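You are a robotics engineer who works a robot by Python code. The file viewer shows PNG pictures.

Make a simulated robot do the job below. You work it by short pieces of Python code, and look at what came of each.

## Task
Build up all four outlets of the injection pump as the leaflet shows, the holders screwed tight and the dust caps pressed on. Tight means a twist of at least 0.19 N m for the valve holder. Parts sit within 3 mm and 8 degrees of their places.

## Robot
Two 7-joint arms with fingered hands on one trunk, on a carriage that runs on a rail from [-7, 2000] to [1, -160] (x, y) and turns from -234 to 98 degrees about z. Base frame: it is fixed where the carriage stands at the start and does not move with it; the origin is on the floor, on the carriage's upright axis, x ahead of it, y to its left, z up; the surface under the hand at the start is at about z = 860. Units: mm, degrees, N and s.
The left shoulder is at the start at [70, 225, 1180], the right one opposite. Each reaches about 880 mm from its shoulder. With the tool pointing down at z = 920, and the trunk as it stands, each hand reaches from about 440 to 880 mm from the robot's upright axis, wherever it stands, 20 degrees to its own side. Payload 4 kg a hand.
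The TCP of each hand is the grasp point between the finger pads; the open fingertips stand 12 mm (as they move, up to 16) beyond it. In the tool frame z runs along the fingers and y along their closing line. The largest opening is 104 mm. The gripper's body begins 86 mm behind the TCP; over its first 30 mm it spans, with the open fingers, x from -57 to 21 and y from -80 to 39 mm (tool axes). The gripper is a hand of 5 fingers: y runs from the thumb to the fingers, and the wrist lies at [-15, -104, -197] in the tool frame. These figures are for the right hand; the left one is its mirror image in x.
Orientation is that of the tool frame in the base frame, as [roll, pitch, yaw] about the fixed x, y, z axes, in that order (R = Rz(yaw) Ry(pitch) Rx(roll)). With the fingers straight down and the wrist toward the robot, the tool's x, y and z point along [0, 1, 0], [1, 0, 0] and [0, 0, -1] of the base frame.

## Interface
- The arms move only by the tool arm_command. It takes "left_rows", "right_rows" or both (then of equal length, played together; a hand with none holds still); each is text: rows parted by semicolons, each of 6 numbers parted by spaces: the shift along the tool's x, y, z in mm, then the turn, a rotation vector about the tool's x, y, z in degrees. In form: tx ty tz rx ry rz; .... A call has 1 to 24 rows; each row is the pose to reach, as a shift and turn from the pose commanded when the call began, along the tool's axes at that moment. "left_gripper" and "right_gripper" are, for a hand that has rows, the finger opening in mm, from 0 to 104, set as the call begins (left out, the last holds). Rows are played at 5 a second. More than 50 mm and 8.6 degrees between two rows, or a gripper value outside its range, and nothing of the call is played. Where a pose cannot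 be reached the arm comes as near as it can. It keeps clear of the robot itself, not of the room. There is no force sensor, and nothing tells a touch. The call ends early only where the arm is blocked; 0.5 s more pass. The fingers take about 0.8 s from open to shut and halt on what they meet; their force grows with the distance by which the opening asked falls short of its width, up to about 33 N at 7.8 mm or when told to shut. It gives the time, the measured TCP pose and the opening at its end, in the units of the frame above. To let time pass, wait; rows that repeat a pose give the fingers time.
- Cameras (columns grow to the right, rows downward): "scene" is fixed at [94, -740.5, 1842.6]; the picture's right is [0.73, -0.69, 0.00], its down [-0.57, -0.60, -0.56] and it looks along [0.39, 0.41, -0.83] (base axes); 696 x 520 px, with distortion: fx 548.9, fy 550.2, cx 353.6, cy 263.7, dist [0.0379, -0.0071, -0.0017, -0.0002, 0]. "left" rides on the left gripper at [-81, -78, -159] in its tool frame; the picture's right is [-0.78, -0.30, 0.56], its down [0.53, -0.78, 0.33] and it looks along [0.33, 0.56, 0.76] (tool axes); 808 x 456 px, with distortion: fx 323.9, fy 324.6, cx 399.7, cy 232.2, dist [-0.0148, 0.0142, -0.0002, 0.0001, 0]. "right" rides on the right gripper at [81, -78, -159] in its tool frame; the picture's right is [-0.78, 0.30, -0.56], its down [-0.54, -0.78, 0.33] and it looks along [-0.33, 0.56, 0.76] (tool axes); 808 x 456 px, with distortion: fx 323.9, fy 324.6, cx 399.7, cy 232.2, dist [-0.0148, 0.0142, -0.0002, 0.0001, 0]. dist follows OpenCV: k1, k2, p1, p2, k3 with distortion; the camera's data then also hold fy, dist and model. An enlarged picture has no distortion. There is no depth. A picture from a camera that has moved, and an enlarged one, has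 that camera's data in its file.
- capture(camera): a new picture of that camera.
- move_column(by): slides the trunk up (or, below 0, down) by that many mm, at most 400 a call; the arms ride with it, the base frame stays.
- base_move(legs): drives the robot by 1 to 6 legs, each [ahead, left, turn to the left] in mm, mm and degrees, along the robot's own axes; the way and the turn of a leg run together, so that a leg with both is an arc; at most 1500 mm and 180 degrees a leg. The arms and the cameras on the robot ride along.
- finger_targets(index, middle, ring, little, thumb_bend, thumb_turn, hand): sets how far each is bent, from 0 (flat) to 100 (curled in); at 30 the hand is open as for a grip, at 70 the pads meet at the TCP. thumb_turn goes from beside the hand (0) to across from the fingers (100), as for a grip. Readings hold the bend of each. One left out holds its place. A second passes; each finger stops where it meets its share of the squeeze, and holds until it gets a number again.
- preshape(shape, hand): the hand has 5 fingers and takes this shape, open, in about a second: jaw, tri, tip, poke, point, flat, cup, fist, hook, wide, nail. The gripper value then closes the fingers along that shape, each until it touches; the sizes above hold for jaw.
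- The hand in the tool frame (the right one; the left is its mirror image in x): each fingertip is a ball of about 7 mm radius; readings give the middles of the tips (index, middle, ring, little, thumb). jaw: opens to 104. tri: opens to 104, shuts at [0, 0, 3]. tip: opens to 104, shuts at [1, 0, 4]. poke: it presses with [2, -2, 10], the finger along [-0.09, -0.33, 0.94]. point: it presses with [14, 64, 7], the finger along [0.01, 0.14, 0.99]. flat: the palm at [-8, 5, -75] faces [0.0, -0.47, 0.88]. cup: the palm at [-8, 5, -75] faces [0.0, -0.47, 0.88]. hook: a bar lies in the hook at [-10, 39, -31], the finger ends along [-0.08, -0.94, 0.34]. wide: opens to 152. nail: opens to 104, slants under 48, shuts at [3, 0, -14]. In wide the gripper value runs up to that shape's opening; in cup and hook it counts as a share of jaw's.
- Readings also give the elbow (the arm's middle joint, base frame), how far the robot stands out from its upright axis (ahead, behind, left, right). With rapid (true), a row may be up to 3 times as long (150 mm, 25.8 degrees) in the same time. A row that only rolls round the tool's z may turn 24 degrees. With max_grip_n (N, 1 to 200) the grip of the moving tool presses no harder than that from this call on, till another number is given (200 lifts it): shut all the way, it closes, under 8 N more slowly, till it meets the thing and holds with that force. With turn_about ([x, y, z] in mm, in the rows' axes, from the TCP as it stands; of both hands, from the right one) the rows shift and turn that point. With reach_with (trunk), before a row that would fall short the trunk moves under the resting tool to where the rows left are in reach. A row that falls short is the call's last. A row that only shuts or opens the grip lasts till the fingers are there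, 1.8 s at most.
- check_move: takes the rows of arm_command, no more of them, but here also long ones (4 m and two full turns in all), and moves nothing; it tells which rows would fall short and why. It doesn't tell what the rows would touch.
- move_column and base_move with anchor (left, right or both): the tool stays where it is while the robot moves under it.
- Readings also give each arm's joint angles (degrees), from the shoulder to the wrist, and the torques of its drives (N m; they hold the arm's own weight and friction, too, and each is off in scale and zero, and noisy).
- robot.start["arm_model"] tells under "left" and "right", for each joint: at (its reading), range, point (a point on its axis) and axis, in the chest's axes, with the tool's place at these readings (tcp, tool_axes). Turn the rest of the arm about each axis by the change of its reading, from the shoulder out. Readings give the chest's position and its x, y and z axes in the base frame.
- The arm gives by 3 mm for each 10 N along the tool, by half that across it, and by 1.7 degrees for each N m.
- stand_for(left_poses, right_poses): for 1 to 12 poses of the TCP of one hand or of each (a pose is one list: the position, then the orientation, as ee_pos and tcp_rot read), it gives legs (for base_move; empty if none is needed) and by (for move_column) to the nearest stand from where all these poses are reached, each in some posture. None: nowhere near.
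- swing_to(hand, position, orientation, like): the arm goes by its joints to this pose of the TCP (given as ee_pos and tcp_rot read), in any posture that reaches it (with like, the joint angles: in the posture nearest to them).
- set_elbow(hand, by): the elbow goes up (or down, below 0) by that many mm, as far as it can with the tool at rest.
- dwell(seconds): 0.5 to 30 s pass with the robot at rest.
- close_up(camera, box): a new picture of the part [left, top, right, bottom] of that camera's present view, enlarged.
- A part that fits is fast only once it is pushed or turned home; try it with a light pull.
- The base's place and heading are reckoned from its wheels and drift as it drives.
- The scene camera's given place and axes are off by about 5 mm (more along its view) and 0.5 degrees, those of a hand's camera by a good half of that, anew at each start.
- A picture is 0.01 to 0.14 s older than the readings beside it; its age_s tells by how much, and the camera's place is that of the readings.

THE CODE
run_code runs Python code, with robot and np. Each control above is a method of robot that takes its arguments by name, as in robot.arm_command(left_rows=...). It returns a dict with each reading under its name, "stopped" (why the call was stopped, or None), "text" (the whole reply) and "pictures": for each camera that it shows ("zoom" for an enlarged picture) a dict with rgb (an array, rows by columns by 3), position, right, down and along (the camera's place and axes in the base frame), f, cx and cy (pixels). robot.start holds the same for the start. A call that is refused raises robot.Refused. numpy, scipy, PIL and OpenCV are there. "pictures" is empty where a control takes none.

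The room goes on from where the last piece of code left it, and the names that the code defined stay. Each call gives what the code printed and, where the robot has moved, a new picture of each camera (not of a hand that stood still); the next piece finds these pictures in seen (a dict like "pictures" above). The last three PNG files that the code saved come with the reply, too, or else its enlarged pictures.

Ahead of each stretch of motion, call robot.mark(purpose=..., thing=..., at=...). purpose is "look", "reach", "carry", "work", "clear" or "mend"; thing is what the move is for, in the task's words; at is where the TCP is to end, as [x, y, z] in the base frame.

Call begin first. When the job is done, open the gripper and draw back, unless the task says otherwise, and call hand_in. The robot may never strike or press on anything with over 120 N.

Request:
begin()

```text
The code runs in /workdir/runs/start0.
time: 0.0
left_ee_pos: [524.3, -52.1, 1208.9]
left_tcp_rot: [179.9, 0.0, 89.9]
left_gripper_width: 103.6
left_shape: jaw
left_bend: [30.0, 30.0, 30.0, 30.0, 30.0, 97.0]
left_fingertips: [[-5.7, 58.2, 3.0], [10.8, 58.6, 4.1], [27.3, 59.8, 0.2], [43.2, 56.6, -18.8], [0.1, -58.7, 1.0]]
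left_joint angles: [117.9, 11.2, -84.0, 90.7, -98.9, 94.3, -101.3]
left_joint torques: [17.95, 0.87, 7.97, -2.74, -0.7, -0.21, 0.03]
left_elbow: [368.1, 272.1, 1340.8]
right_ee_pos: [431.4, -452.1, 1166.0]
right_tcp_rot: [180.0, 0.1, 90.0]
right_gripper_width: 103.7
right_shape: jaw
right_bend: [30.0, 30.0, 30.0, 30.0, 30.0, 97.0]
right_fingertips: [[6.3, 57.8, 3.3], [-11.2, 59.2, 3.9], [-28.1, 59.8, -0.3], [-43.0, 57.1, -18.8], [0.6, -59.5, 2.1]]
right_joint angles: [20.9, 84.5, 18.5, 113.1, 86.0, -94.2, 21.2]
right_joint torques: [5.47, 12.49, 7.62, -2.65, -0.11, 0.74, 0.02]
right_elbow: [98.6, -562.9, 1162.0]
trunk travel left (down, up): [-675.0, 265.0]
robot x, y, heading: [-2.1, 0.4, -0.2]
stands out: [601.0, 228.0, 2221.0, 630.0]
chest position: [-1.0, -0.4, 1179.0]
chest axes: [[1.0, 0.0, 0.0], [0.0, 1.0, 0.0], [0.0, 0.0, 1.0]]
at 0 s; pictures: scene, right, left
```

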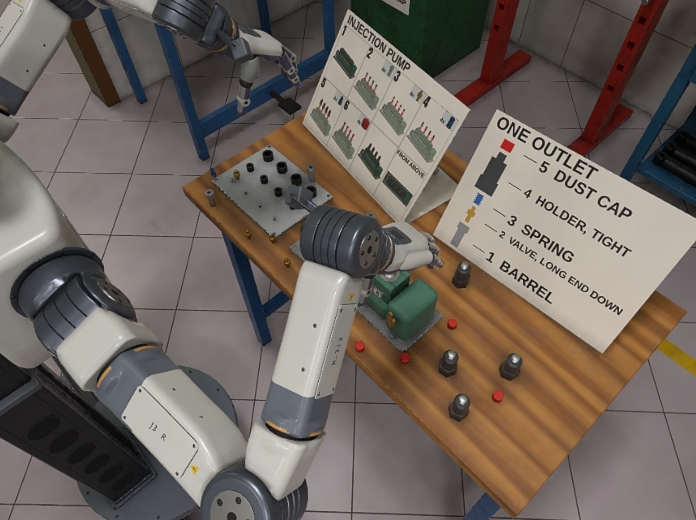

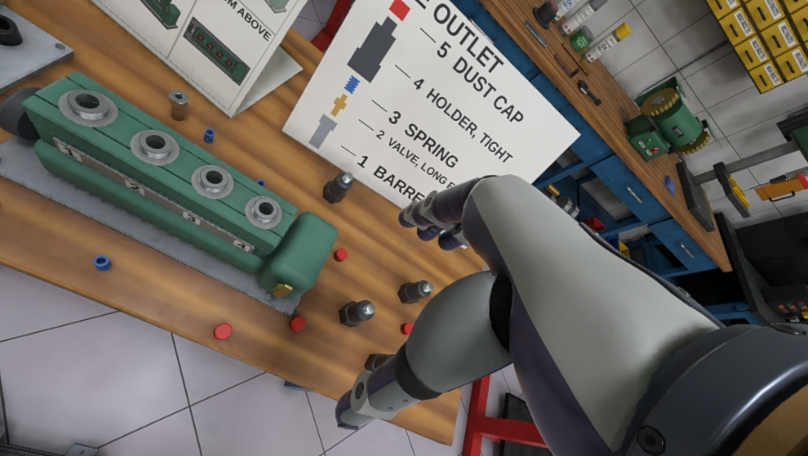

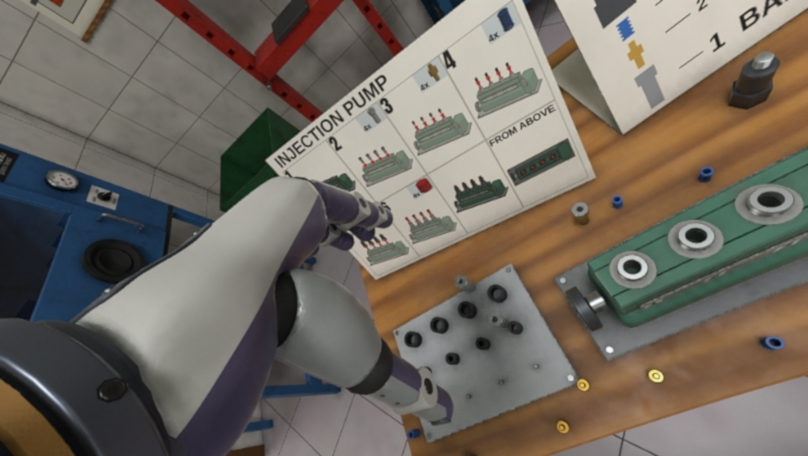

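```python
from PIL import Image
import os
print(robot.start.keys())
print(robot.start['arm_model'])
for k,v in robot.start['pictures'].items():
    print(k,{kk:vv for kk,vv in v.items() if kk!='rgb'})
def save(p,name):
    Image.fromarray(p['rgb']).save(name)
def zoom(cam,box,name=None):
    r=robot.close_up(camera=cam,box=box)
    p=r['pictures']['zoom']
    if name: save(p,name)
    return p
z1=zoom('scene',[295,0,475,230],'z1.png')
z2=zoom('scene',[425,100,696,360],'z2.png')
z3=zoom('left',[260,0,610,290],'z3.png')
print({kk:vv for kk,vv in z1.items() if kk!='rgb'}, z1['rgb'].shape)
```

```text
dict_keys(['stopped', 'text', 'time', 'left_ee_pos', 'left_tcp_rot', 'left_gripper_width', 'left_shape', 'left_bend', 'left_fingertips', 'left_joint angles', 'left_joint torques', 'left_elbow', 'right_ee_pos', 'right_tcp_rot', 'right_gripper_width', 'right_shape', 'right_bend', 'right_fingertips', 'right_joint angles', 'right_joint torques', 'right_elbow', 'trunk travel left (down, up)', 'robot x, y, heading', 'stands out', 'chest position', 'chest axes', 'pictures', 'arm_model'])
{'left': {'at': [117.93, 11.21, -83.95, 90.69, -98.9, 94.34, -101.31], 'range': [[-66.0, 170.0], [-23.0, 147.0], [-147.0, 147.0], [2.0, 144.0], [-164.0, 164.0], [-115.0, 115.0], [-172.0, 172.0]], 'point': [[70.0, 155.0, 0.0], [70.0, 225.0, 0.0], [158.4, 244.8, 46.9], [367.0, 271.6, 159.9], [395.8, 175.1, 187.4], [419.9, -37.7, 226.1], [453.0, -37.6, 182.2]], 'axis': [[0.0, -1.0, 0.0], [-0.4685, 0.0, 0.8835], [-0.8666, -0.1944, -0.4595], [0.484, -0.1033, -0.869], [-0.111, 0.9777, -0.178], [0.7827, 0.1964, 0.5906], [-0.6022, -0.0003, 0.7983]], 'slides': [False, False, False, False, False, False, False], 'tcp': [524.5, -52.6, 28.9], 'tool_axes': [[-0.0003, 1.0, 0.0002], [1.0, 0.0003, 0.0005], [0.0005, 0.0002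, -1.0]]}, 'right': {'at': [20.85, 84.45, 18.54, 113.06, 85.99, -94.22, 21.25], 'range': [[-66.0, 170.0], [-23.0, 147.0], [-147.0, 147.0], [2.0, 144.0], [-164.0, 164.0], [-115.0, 115.0], [-172.0, 172.0]], 'point': [[70.0, -155.0, 0.0], [70.0, -225.0, 0.0], [73.5, -326.5, -9.2], [97.1, -564.0, -18.0], [175.3, -545.6, 48.5], [327.2, -466.9, 183.0], [360.3, -466.9, 139.1]], 'axis': [[0.0, -1.0, 0.0], [-0.9345, 0.0, -0.356], [0.0344, -0.9953, -0.0903], [-0.6331, -0.0916, 0.7687], [0.6981, 0.3616, 0.618], [0.2895, -0.932, 0.2182], [0.6018, -0.0001, -0.7987]], 'slides': [False, False, False, False, False, False, False], 'tcp': [431.6, -451.9, -14.2], 'tool_axes': [[-0.0001, 1.0, -0.0002], [1.0, 0.0001, -0.0001], [-0.0001, -0.0002, -1.0]]}}
scene {'position': array([  94. , -740.5, 1842.6]), 'right': array([ 0.7266, -0.687 ,  0.    ]), 'down': array([-0.5677, -0.6004, -0.5633]), 'along': array([ 0.387 ,  0.4093, -0.8263]), 'f': 548.9, 'cx': 353.6, 'cy': 263.7, 'fy': 550.2, 'dist': array([ 0.0379, -0.0071, -0.0017, -0.0002,  0.    ]), 'model': 'radial', 'age_s': 0.119}
right {'position': array([ 354.1, -371.4, 1325.6]), 'right': array([ 0.2964, -0.776 ,  0.5568]), 'down': array([-0.7759, -0.5356, -0.3333]), 'along': array([ 0.5568, -0.3332, -0.7609]), 'f': 323.9, 'cx': 399.7, 'cy': 232.2, 'fy': 324.6, 'dist': array([-0.0148,  0.0142, -0.0002,  0.0001,  0.    ]), 'model': 'radial', 'age_s': 0.115}
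left {'position': array([ 446.6, -133.9, 1368.5]), 'right': array([-0.2947, -0.7757, -0.5579]), 'down': array([-0.7765,  0.5348, -0.3334]), 'along': array([ 0.557 ,  0.335 , -0.7599]), 'f': 323.9, 'cx': 399.7, 'cy': 232.2, 'fy': 324.6, 'dist': array([-0.0148,  0.0142, -0.0002,  0.0001,  0.    ]), 'model': 'radial', 'age_s': 0.135}
{'position': array([  94. , -740.5, 1842.6]), 'right': array([ 0.7266, -0.687 ,  0.    ]), 'down': array([-0.5677, -0.6004, -0.5633]), 'along': array([ 0.387 ,  0.4093, -0.8263]), 'f': 1251.9, 'cx': 276.5, 'cy': 593.5, 'age_s': 0.119} (517, 696, 3)
at 0 s; pictures: z1.png, z2.png, z3.png
```

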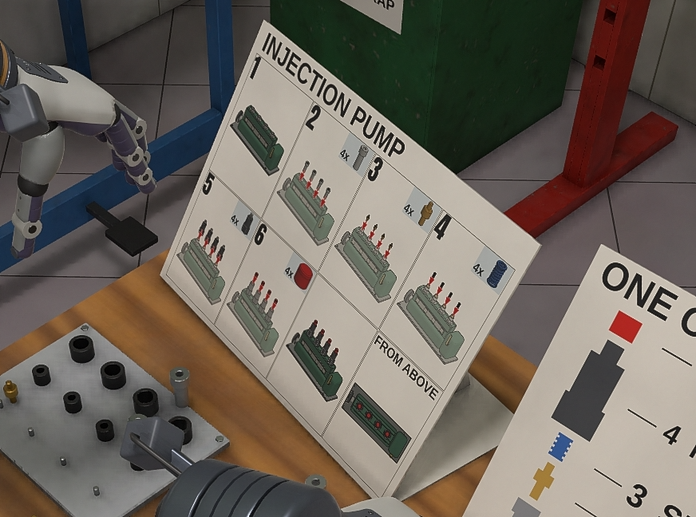

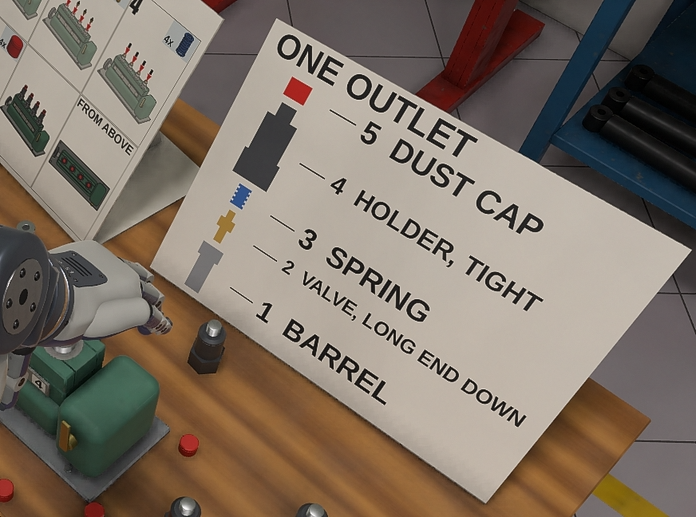

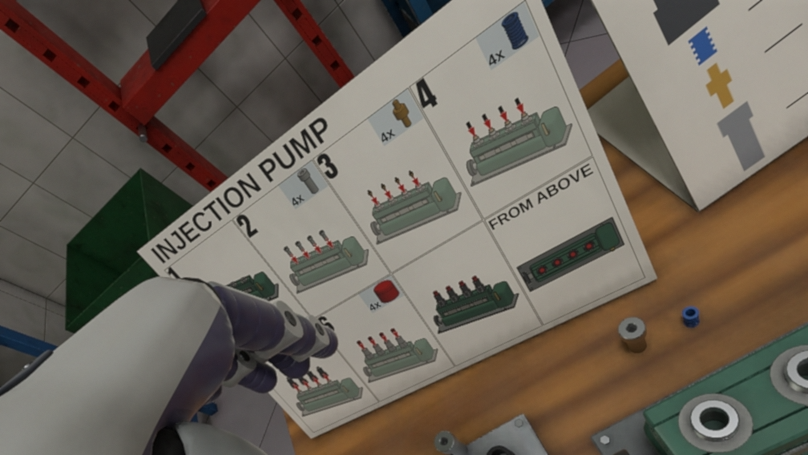

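```python
z1=zoom('scene',[180,130,340,280],'z1.png')
z2=zoom('left',[380,230,680,456],'z2.png')
z3=zoom('left',[540,130,808,400],'z3.png')
```

```text
at 0 s; pictures: z1.png, z2.png, z3.png
```

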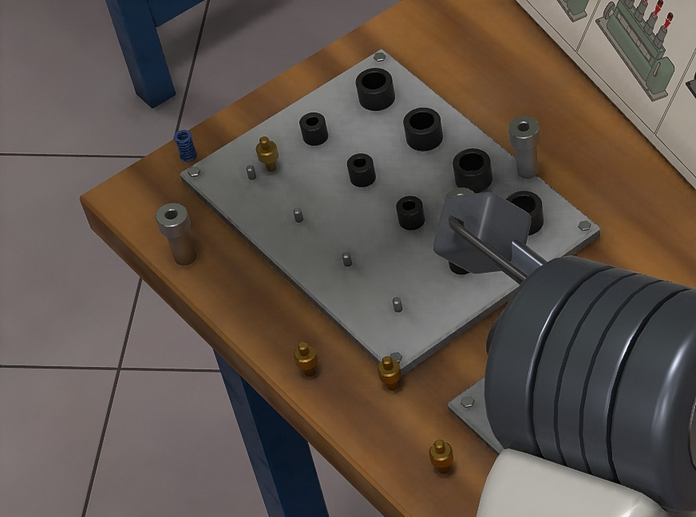

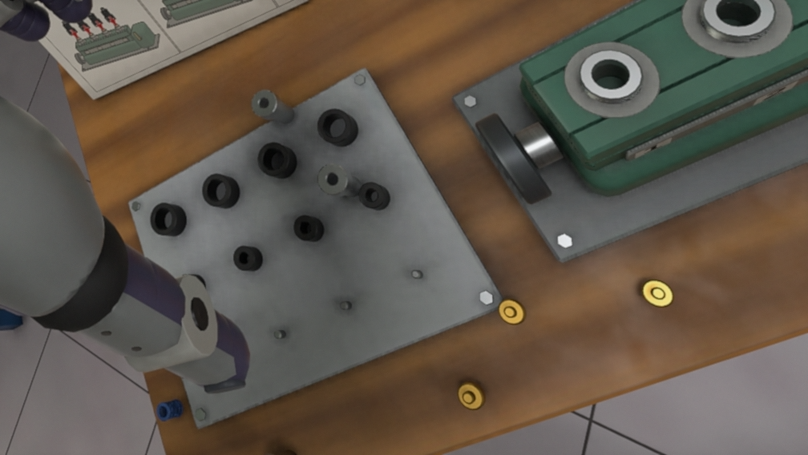

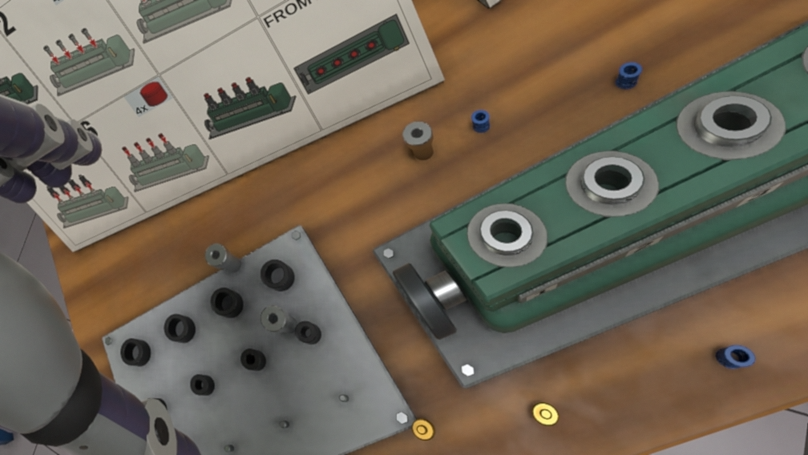

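```python
z4=zoom('scene',[330,240,540,430],'z1.png')
z5=zoom('right',[0,50,340,290],'z2.png')
z6=zoom('right',[190,150,460,400],'z3.png')
```

```text
at 0 s; pictures: z1.png, z2.png, z3.png
```

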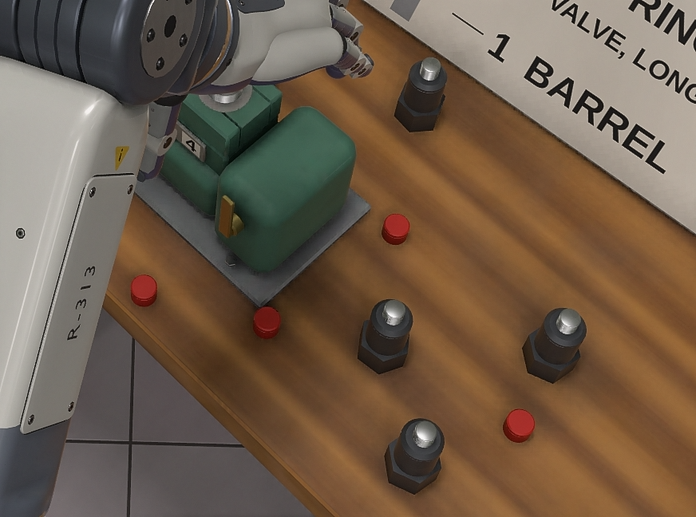

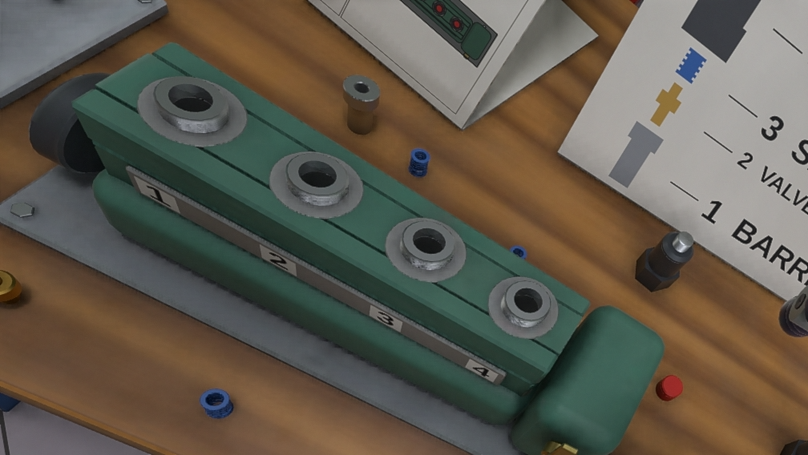

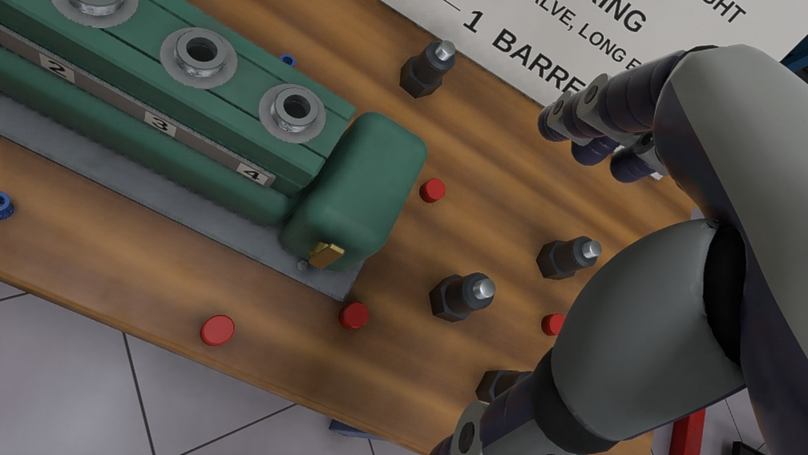

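```python
import cv2
from scipy.spatial.transform import Rotation as Rot
def ray(p,u,v):
    fx=p['f']; fy=p.get('fy',fx)
    if 'dist' in p and p['dist'] is not None:
        K=np.array([[fx,0,p['cx']],[0,fy,p['cy']],[0,0,1.]])
        xy=cv2.undistortPoints(np.array([[[u,v]]],float),K,np.array(p['dist'],float))[0,0]
    else:
        xy=np.array([(u-p['cx'])/fx,(v-p['cy'])/fy])
    d=np.array(p['along'])+xy[0]*np.array(p['right'])+xy[1]*np.array(p['down'])
    return np.array(p['position'],float),d/np.linalg.norm(d)
def onz(p,u,v,z):
    o,d=ray(p,u,v); return o+d*(z-o[2])/d[2]
def proj(p,X):
    X=np.atleast_2d(np.array(X,float))-np.array(p['position'])
    x=X@np.array(p['right']); y=X@np.array(p['down']); z=X@np.array(p['along'])
    x=x/z;y=y/z
    fx=p['f']; fy=p.get('fy',fx)
    if 'dist' in p and p['dist'] is not None:
        k1,k2,p1,p2,k3=p['dist']; r2=x*x+y*y
        c=1+k1*r2+k2*r2**2+k3*r2**3
        x,y=x*c+2*p1*x*y+p2*(r2+2*x*x), y*c+p1*(r2+2*y*y)+2*p2*x*y
    return np.stack([fx*x+p['cx'],fy*y+p['cy']],1)
def tri(*obs):
    A=np.zeros((3,3));b=np.zeros(3);R=[]
    for p,u,v in obs:
        o,d=ray(p,u,v);M=np.eye(3)-np.outer(d,d);A+=M;b+=M@o;R.append((M,o))
    X=np.linalg.solve(A,b)
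    return X,[round(float(np.linalg.norm(M@(X-o))),1) for M,o in R]
np.set_printoptions(precision=1,suppress=True,linewidth=200)
P0=robot.start['pictures']
a=zoom('scene',[232,215,302,275],'z1.png')
b=zoom('scene',[195,155,265,215],'z2.png')
c=zoom('left',[590,0,700,125],'z3.png')
print({kk:vv for kk,vv in a.items() if kk!='rgb'})
```

```text
{'position': array([  94. , -740.5, 1842.6]), 'right': array([ 0.7, -0.7,  0. ]), 'down': array([-0.6, -0.6, -0.6]), 'along': array([ 0.4,  0.4, -0.8]), 'f': 4745.8, 'cx': 1095.5, 'cy': 419.4, 'age_s': 0.119}
at 0 s; pictures: z1.png, z2.png, z3.png
```

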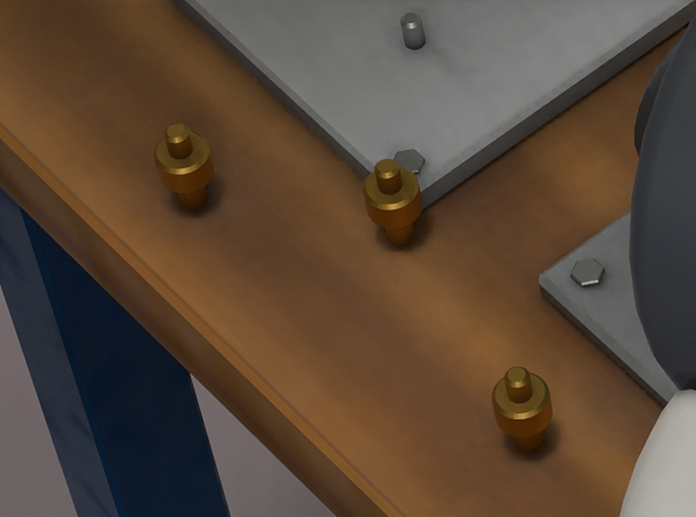

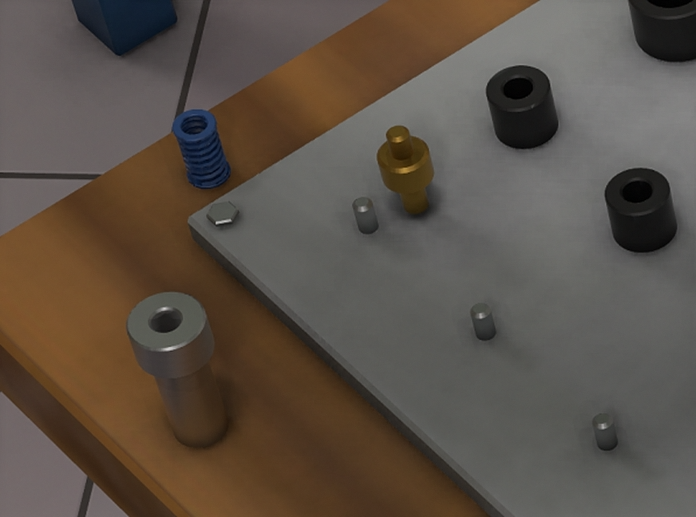

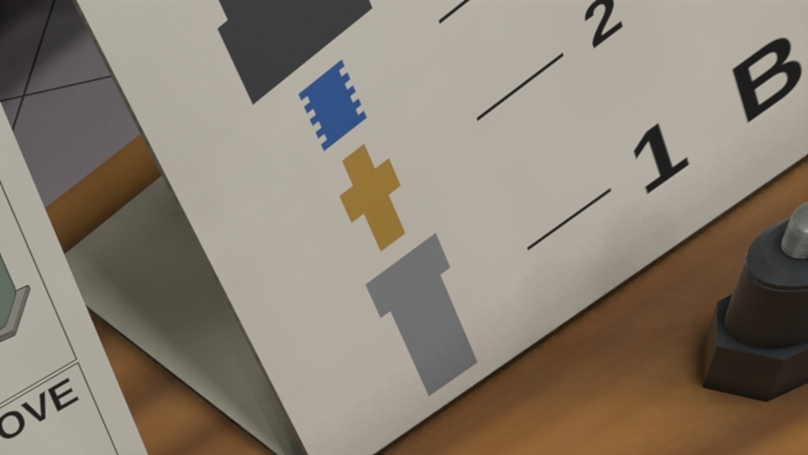

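```python
S,Lc,Rc=P0['scene'],P0['left'],P0['right']
print('o1',tri((Lc,632,266),(Rc,86,102)))
print('o2',tri((Lc,696,236),(Rc,154,143)))
print('o3',tri((Lc,770,200),(Rc,213,177)))
print('B4',tri((Lc,581,209),(Rc,179,95)))
print('S3',tri((Lc,617,200),(Rc,209,132)))
print('S2',tri((Lc,773,342),(Rc,102,262)))
print('H1',tri((Lc,765,59),(Rc,347,178),(S,466,263)))
print('V4',tri((Lc,656,376),(S,286.5,260)))
for n,(u,v) in dict(B1=(211,204),B2=(311,178),V2=(249,237),V3=(274,241),V4=(287,266),S1=(214,177),c1=(360,348),c2=(405,360),c3=(452,326),c4=(497,399),h1=(460,281),h2=(448,369),h3=(509,372),h4=(458,413),corner=(183,187),corner2=(515,515),corner3=(686,313)).items():
    print(n,onz(S,u,v,860))
a=zoom('right',[30,70,165,146],'z1.png')
b=zoom('left',[590,220,725,296],'z2.png')
c=zoom('right',[170,155,305,231],'z3.png')
```

```text
o1 (array([ 528.2, -186.5,  983. ]), [3.5, 3.5])
o2 (array([ 528.2, -244.7,  982. ]), [2.7, 2.7])
o3 (array([ 529.2, -302.8,  982.6]), [2.0, 2.0])
B4 (array([ 641.5, -194.2,  907.4]), [1.6, 1.6])
S3 (array([ 638.3, -239.9,  878.3]), [2.1, 2.1])
S2 (array([ 430.7, -256. ,  869.5]), [2.6, 2.6])
H1 (array([ 688.6, -436.7,  915.5]), [3.4, 6.2, 6.7])
V4 (array([ 443.9, -152.7,  875.4]), [6.1, 6.1])
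B1 [428.   96.5 860. ]
B2 [651.3  -1.2 860. ]
V2 [433.7 -40.7 860. ]
V3 [467.3 -87.7 860. ]
V4 [ 445.6 -159.4  860. ]
S1 [482.8 161.6 860. ]
c1 [ 426.2 -407.5  860. ]
c2 [ 471.9 -485.5  860. ]
c3 [ 593.9 -499.5  860. ]
c4 [ 539.2 -655.7  860. ]
h1 [ 687.5 -440.8  860. ]
h2 [ 518.2 -554.7  860. ]
h3 [ 598.  -638.1  860. ]
h4 [ 466.6 -623.6  860. ]
corner [410.4 185.2 860. ]
corner2 [ 404.3 -797.9  860. ]
corner3 [ 958.4 -802.4  860. ]
at 0 s; pictures: z1.png, z2.png, z3.png
```

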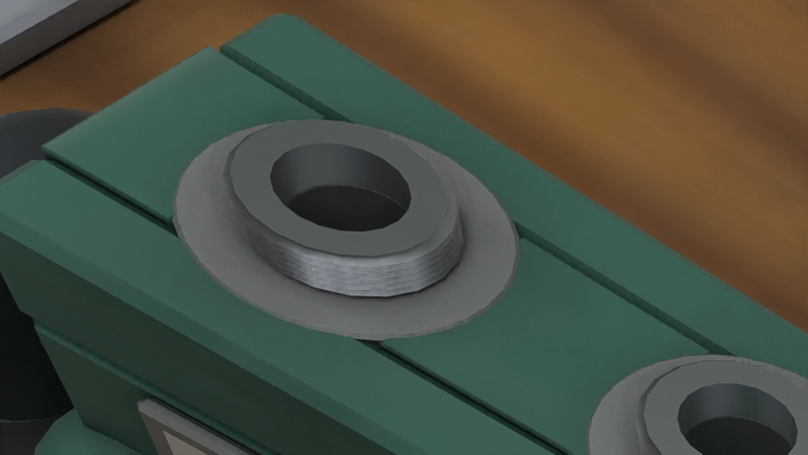

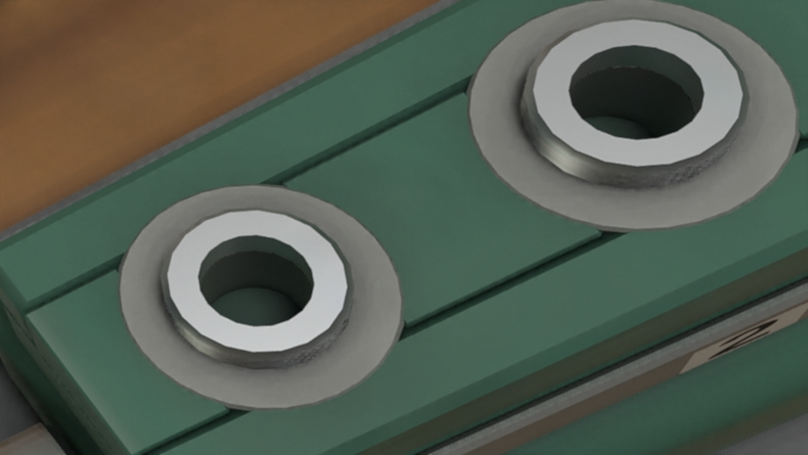

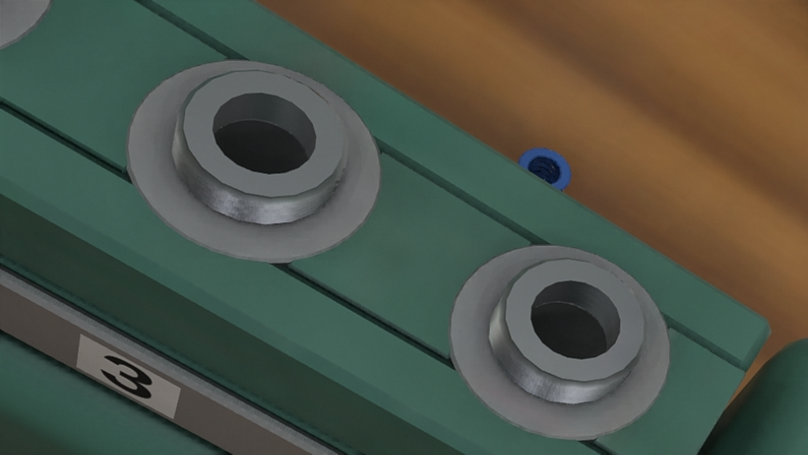

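```python
from scipy import ndimage as ndi
from scipy.optimize import least_squares
from PIL import ImageDraw
SZ={'scene':(696,520),'left':(808,456),'right':(808,456)}
def zat(cam,X,mag=6,base=None):
    base=base or robot.capture(camera=cam)['pictures'][cam]
    u,v=proj(base,X)[0]; W,H=SZ[cam]; w,h=W/mag,H/mag
    l=min(max(u-w/2,0),W-w); t=min(max(v-h/2,0),H-h)
    p=zoom(cam,[int(round(l)),int(round(t)),int(round(l+w)),int(round(t+h))]); p['cam']=cam
    return p
def rect(p,X,half=20,res=0.1):
    # top view on plane z=X[2]; picture up = +x, left = +y
    n=int(2*half/res); g=(np.arange(n)-(n-1)/2)*res
    Y,Xx=np.meshgrid(-g,-g)
    pts=np.stack([X[0]+Xx,X[1]+Y,np.full_like(Xx,X[2])],-1).reshape(-1,3)
    uv=proj(p,pts).reshape(n,n,2).astype(np.float32)
    return cv2.remap(np.ascontiguousarray(p['rgb']),uv[...,0],uv[...,1],cv2.INTER_CUBIC)
def sheet(ims,name,cols=4,labels=None):
    h=max(i.shape[0] for i in ims); w=max(i.shape[1] for i in ims)
    rows=(len(ims)+cols-1)//cols
    out=np.zeros((rows*h,cols*w,3),np.uint8)
    for k,i in enumerate(ims):
        i=np.ascontiguousarray(i).copy()
        if labels: cv2.putText(i,str(labels[k]),(4,16),cv2.FONT_HERSHEY_SIMPLEX,0.55,(255,255,0),1,cv2.LINE_AA)
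        out[(k//cols)*h:(k//cols)*h+i.shape[0],(k%cols)*w:(k%cols)*w+i.shape[1]]=i
    Image.fromarray(out).save(name)
G=dict(o1=[528,-186.5,982],o2=[528,-244.7,982],o3=[528,-302.8,982],o4=[528,-361,982],
 B4=[641.5,-194,902],S3=[638,-240,878],S2=[431,-256,878],H1=[688,-438,915],V4=[445,-156,884])
G['B1']=onz(S,209.5,192,902);G['B2']=onz(S,311.5,167,902);G['B3']=onz(Lc,496,320,908)
G['V1']=onz(S,237,173,890);G['V2']=onz(S,248,230.5,884);G['V3']=onz(S,272.5,234.5,884)
G['S1']=onz(S,213,171,878);G['S4']=onz(Lc,706,171,878)
G['H2']=onz(S,451,355,915);G['H3']=onz(S,516,358,915);G['H4']=onz(S,464,399,915)
G['C1']=onz(S,360,345,872);G['C2']=onz(S,405,357,872);G['C3']=onz(S,452,323,872);G['C4']=onz(S,498,396,872)
Z0={}
for n,X in G.items():
    G[n]=np.array(X,float)
    for cam in ('scene','left','right'):
        u,v=proj(P0[cam],X)[0]; W,H=SZ[cam]
        if 0<u<W and 0<v<H and (np.array(X)-P0[cam]['position'])@P0[cam]['along']>0:
            Z0[n,cam]=zat(cam,X,6,P0[cam])
for cam,f in (('scene','z1.png'),('left','z2.png'),('right','z3.png')):
    ks=[k for k in Z0 if k[1]==cam]
    sheet([rect(Z0[k],G[k[0]],30,0.25) for k in ks],f,6,[k[0] for k in ks])
print(G)
```

```text
{'o1': array([ 528. , -186.5,  982. ]), 'o2': array([ 528. , -244.7,  982. ]), 'o3': array([ 528. , -302.8,  982. ]), 'o4': array([ 528., -361.,  982.]), 'B4': array([ 641.5, -194. ,  902. ]), 'S3': array([ 638., -240.,  878.]), 'S2': array([ 431., -256.,  878.]), 'H1': array([ 688., -438.,  915.]), 'V4': array([ 445., -156.,  884.]), 'B1': array([431.9,  92.2, 902. ]), 'B2': array([651.1,  -7.2, 902. ]), 'B3': array([563.8, -21.1, 908. ]), 'V1': array([517.7, 107.6, 890. ]), 'V2': array([434.7, -42.1, 884. ]), 'V3': array([466.9, -87.6, 884. ]), 'S1': array([485.2, 162.6, 878. ]), 'S4': array([ 616.5, -334.2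,  878. ]), 'H2': array([ 519.3, -550.8,  915. ]), 'H3': array([ 600.9, -635.8,  915. ]), 'H4': array([ 472.4, -621.1,  915. ]), 'C1': array([ 426.5, -406.9,  872. ]), 'C2': array([ 471.8, -484.4,  872. ]), 'C3': array([ 592.9, -498. ,  872. ]), 'C4': array([ 539.6, -654.4,  872. ])}
at 0 s; pictures: z1.png, z2.png, z3.png
```

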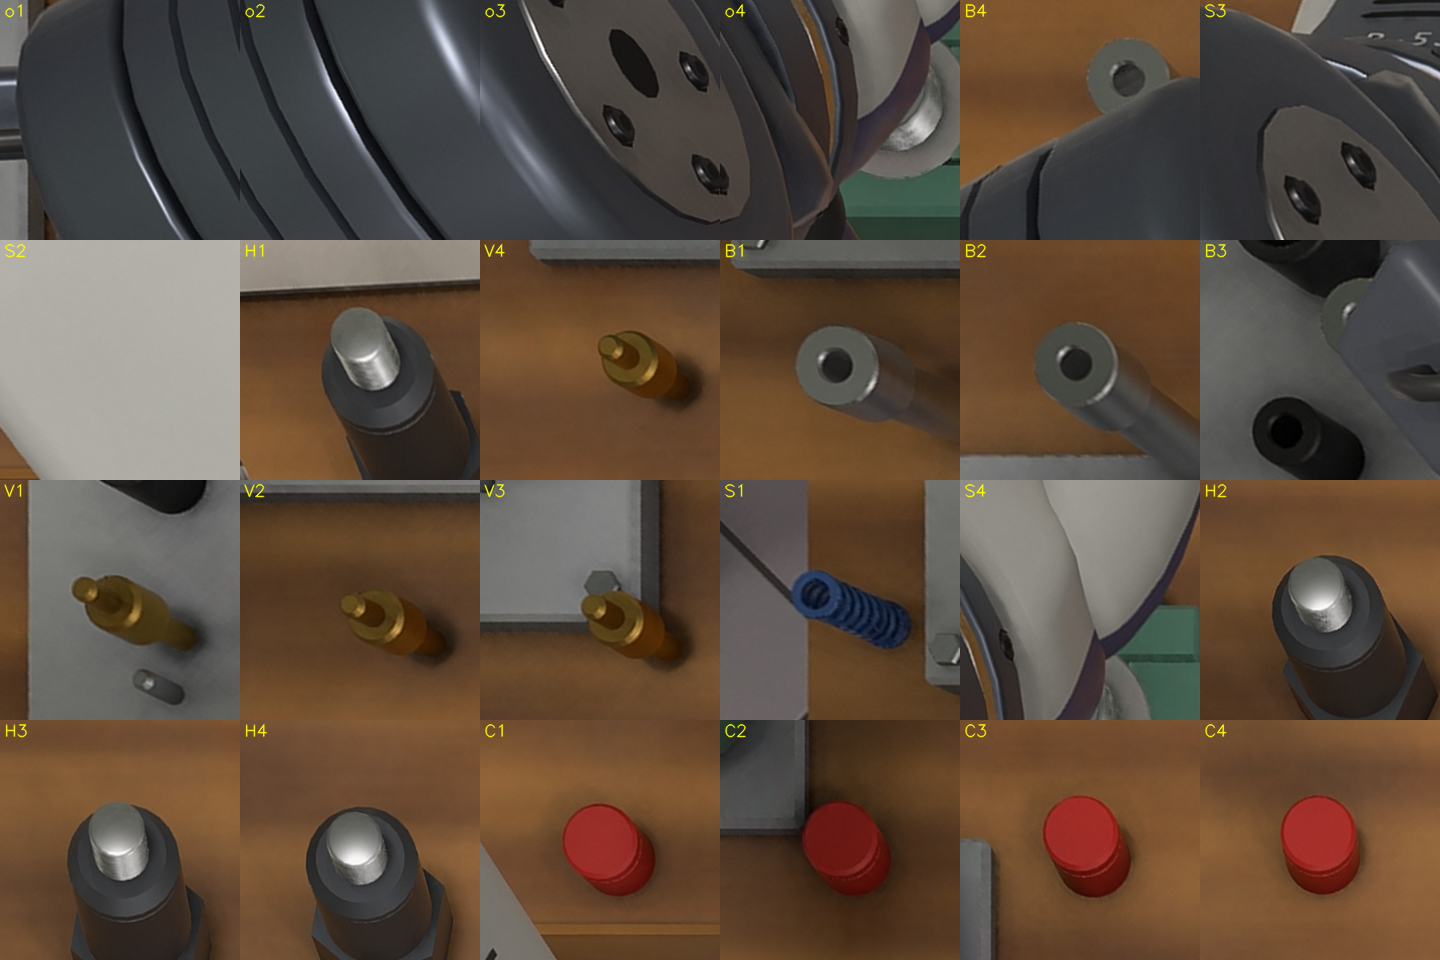

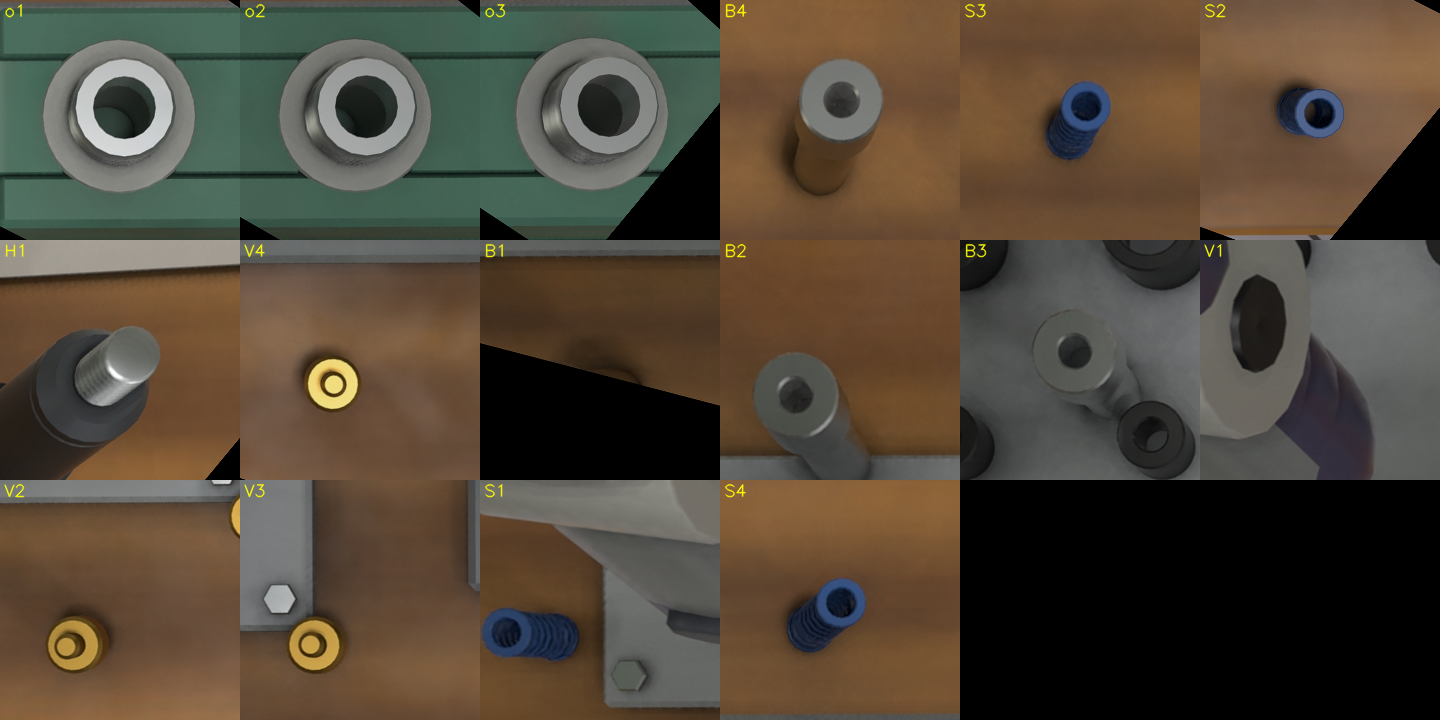

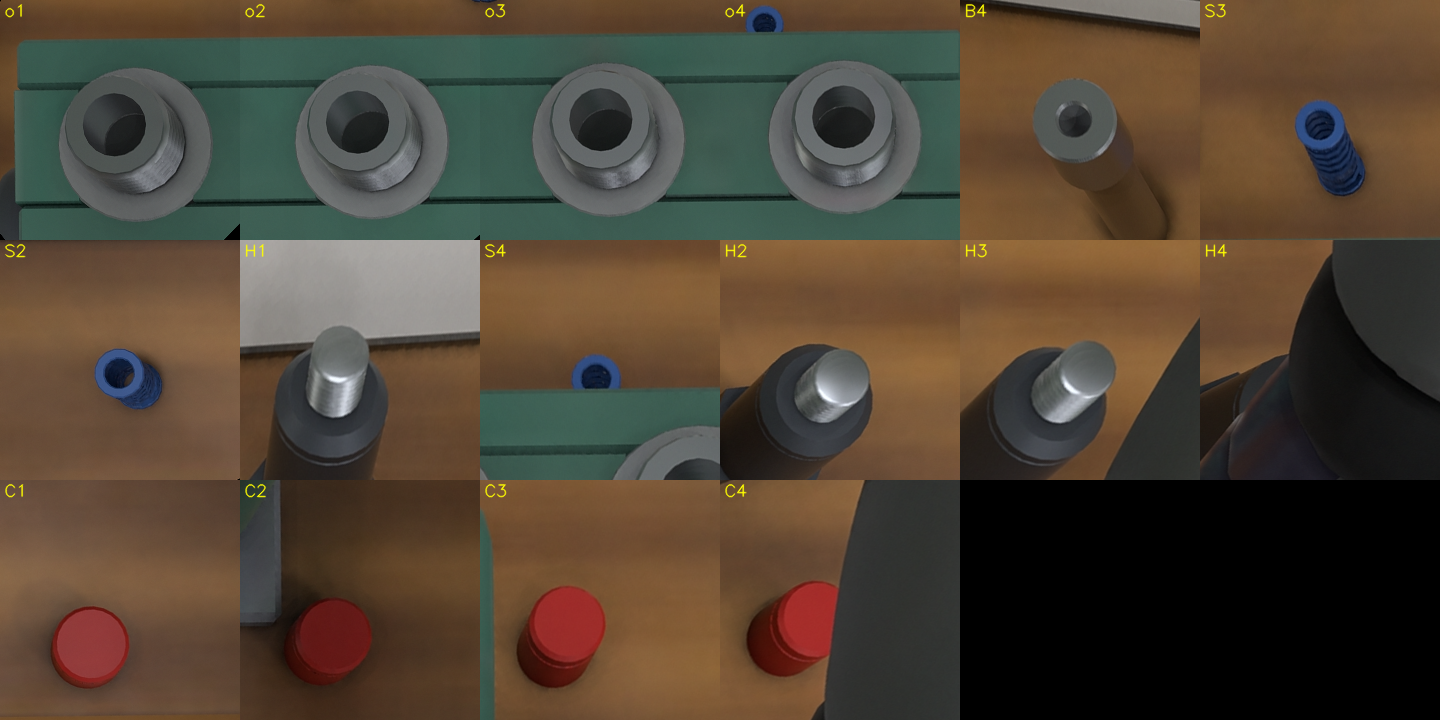

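```python
def fitc(p,X,r,sr=1.5,dr=0.4,sign=0,arc=None,res=None,chan=None,band=0.35,ret_img=True):
    """fit a horizontal circle near X (plane z=X[2]); returns dict"""
    X=np.array(X,float)
    dist=np.linalg.norm(X-p['position']); mmpp=dist/p['f']
    res=res or max(0.04,min(0.1,mmpp*0.6))
    half=r+sr+dr+1.5
    im=rect(p,X,half,res); n=im.shape[0]; c0=(n-1)/2
    f=im.astype(np.float32)
    if chan is not None: f=chan(f)[...,None]
    sg=max(1.0,0.6*mmpp/res)
    gx=np.stack([ndi.gaussian_filter(f[...,k],sg,order=(0,1)) for k in range(f.shape[2])],-1)
    gy=np.stack([ndi.gaussian_filter(f[...,k],sg,order=(1,0)) for k in range(f.shape[2])],-1)
    th=np.radians(np.arange(0,360,3.) if arc is None else np.arange(arc[0],arc[1],2.))  # picture angle: 0=right, 90=up
    cs,sn=np.cos(th),-np.sin(th)
    def g(u,v,cs,sn):
        u=np.ascontiguousarray(u,np.float32);v=np.ascontiguousarray(v,np.float32)
        a=cv2.remap(gx,u,v,cv2.INTER_LINEAR); b=cv2.remap(gy,u,v,cv2.INTER_LINEAR)
        if a.ndim==2: a=a[...,None];b=b[...,None]
        rad=a*cs[...,None]+b*sn[...,None]
        tan=-a*sn[...,None]+b*cs[...,None]
        m=np.linalg.norm(rad,axis=-1) if sign==0 else sign*rad.mean(-1)*np.sqrt(rad.shape[-1])
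        return np.maximum(m-0.7*np.linalg.norm(tan,axis=-1),0)
    st=max(res*1.5,sr/20)
    o=np.arange(-sr,sr+1e-6,st)/res; U,V=np.meshgrid(o,o); U=U.ravel();V=V.ravel()
    best=(-1,)
    for rr in (np.arange(r-dr,r+dr+1e-6,max(res*1.5,0.08)) if dr>0 else [r]):
        s=np.sqrt(g(c0+U[:,None]+rr/res*cs,c0+V[:,None]+rr/res*sn,cs[None],sn[None])).mean(1)
        k=s.argmax()
        if s[k]>best[0]: best=(s[k],c0+U[k],c0+V[k],rr/res)
    q=np.array(best[1:])
    for it in range(2):
        t=np.arange(-band/res,band/res+.01,0.25)
        R=q[2]+t[None]
        m=g(q[0]+R*cs[:,None],q[1]+R*sn[:,None],cs[:,None],sn[:,None])
        k=m.argmax(1); w=m.max(1); ok=(k>0)&(k<len(t)-1)&(w>0.15*np.percentile(w,75))
        pu=(q[0]+(q[2]+t[k])*cs)[ok]; pv=(q[1]+(q[2]+t[k])*sn)[ok]
        if ok.sum()<8: break
        if dr>0:
            q=least_squares(lambda a:np.hypot(pu-a[0],pv-a[1])-a[2],q,loss='soft_l1',f_scale=0.06/res).x
        else:
            q[:2]=least_squares(lambda a:np.hypot(pu-a[0],pv-a[1])-q[2],q[:2],loss='soft_l1',f_scale=0.06/res).x
    e=np.abs(np.hypot(pu-q[0],pv-q[1])-q[2])*res if len(pu) else np.array([9.])
    C=np.array([X[0]-(q[1]-c0)*res,X[1]-(q[0]-c0)*res,X[2]])
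    d=C-p['position']; Rm=np.array([p['right'],p['down'],p['along']]); dc=Rm@d
    out=dict(C=C,r=q[2]*res,inl=float((e<max(0.12,0.5*mmpp)).sum()/len(th)),xy=dc[:2]/dc[2],rho=q[2]*res/np.linalg.norm(d))
    if ret_img:
        k=240/n; dbg=cv2.resize(im,(240,240),interpolation=cv2.INTER_AREA)
        for a in np.radians(np.arange(0,360,10)):
            cv2.circle(dbg,(int(round(((q[0]+q[2]*np.cos(a)+.5)*k-.5)*16)),int(round(((q[1]+q[2]*np.sin(a)+.5)*k-.5)*16))),12,(0,255,0),-1,cv2.LINE_AA,4)
        out['img']=dbg
    return out
def tile(X,u,v,res=0.25,c=119.5): return np.array([X[0]-(v-c)*res,X[1]-(u-c)*res,X[2]])
ini={'scene':dict(B4=(169,78),B1=(115,125),B2=(114,123),V4=(130,107),V1=(85,109),V2=(113,125),V3=(113,126),S1=(95,114),H1=(118,95),H2=(115,104),H3=(117,109),H4=(114,120),C1=(119,121),C2=(119,118),C3=(120,113),C4=(118,113)),
'left':dict(o1=(124,107),o2=(126,106),o3=(128,105),B4=(121,100),S3=(126,105),S2=(119,113),H1=(131,114),V4=(94,144),B2=(75,154),B3=(115,111),V2=(66,166),V3=(70,164),S1=(27,152),S4=(121,122)),
'right':dict(o1=(114,124),o2=(117,122),o3=(120,119),o4=(123,117),B4=(114,119),S3=(119,124),S2=(119,132),H1=(100,113),S4=(116,138),H2=(121,137),H3=(127,128),C1=(90,164),C2=(95,155),C3=(88,143))}
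RAD=dict(o=7.8,B=4.3,V=2.3,S=3.7,H=6.9,C=8.6)
F0={}
for cam,f in (('scene','z1.png'),('left','z2.png'),('right','z3.png')):
    ims=[];lb=[]
    for n,(u,v) in ini[cam].items():
        r=fitc(Z0[n,cam],tile(G[n],u,v),RAD[n[0]],sr=0.6,dr=0.4)
        F0[n,cam]=r; ims.append(r['img']); lb.append('%s r%.2f i%.2f'%(n,r['r'],r['inl']))
    sheet(ims,f,6,lb)
```

```text
at 0 s; pictures: z1.png, z2.png, z3.png
```

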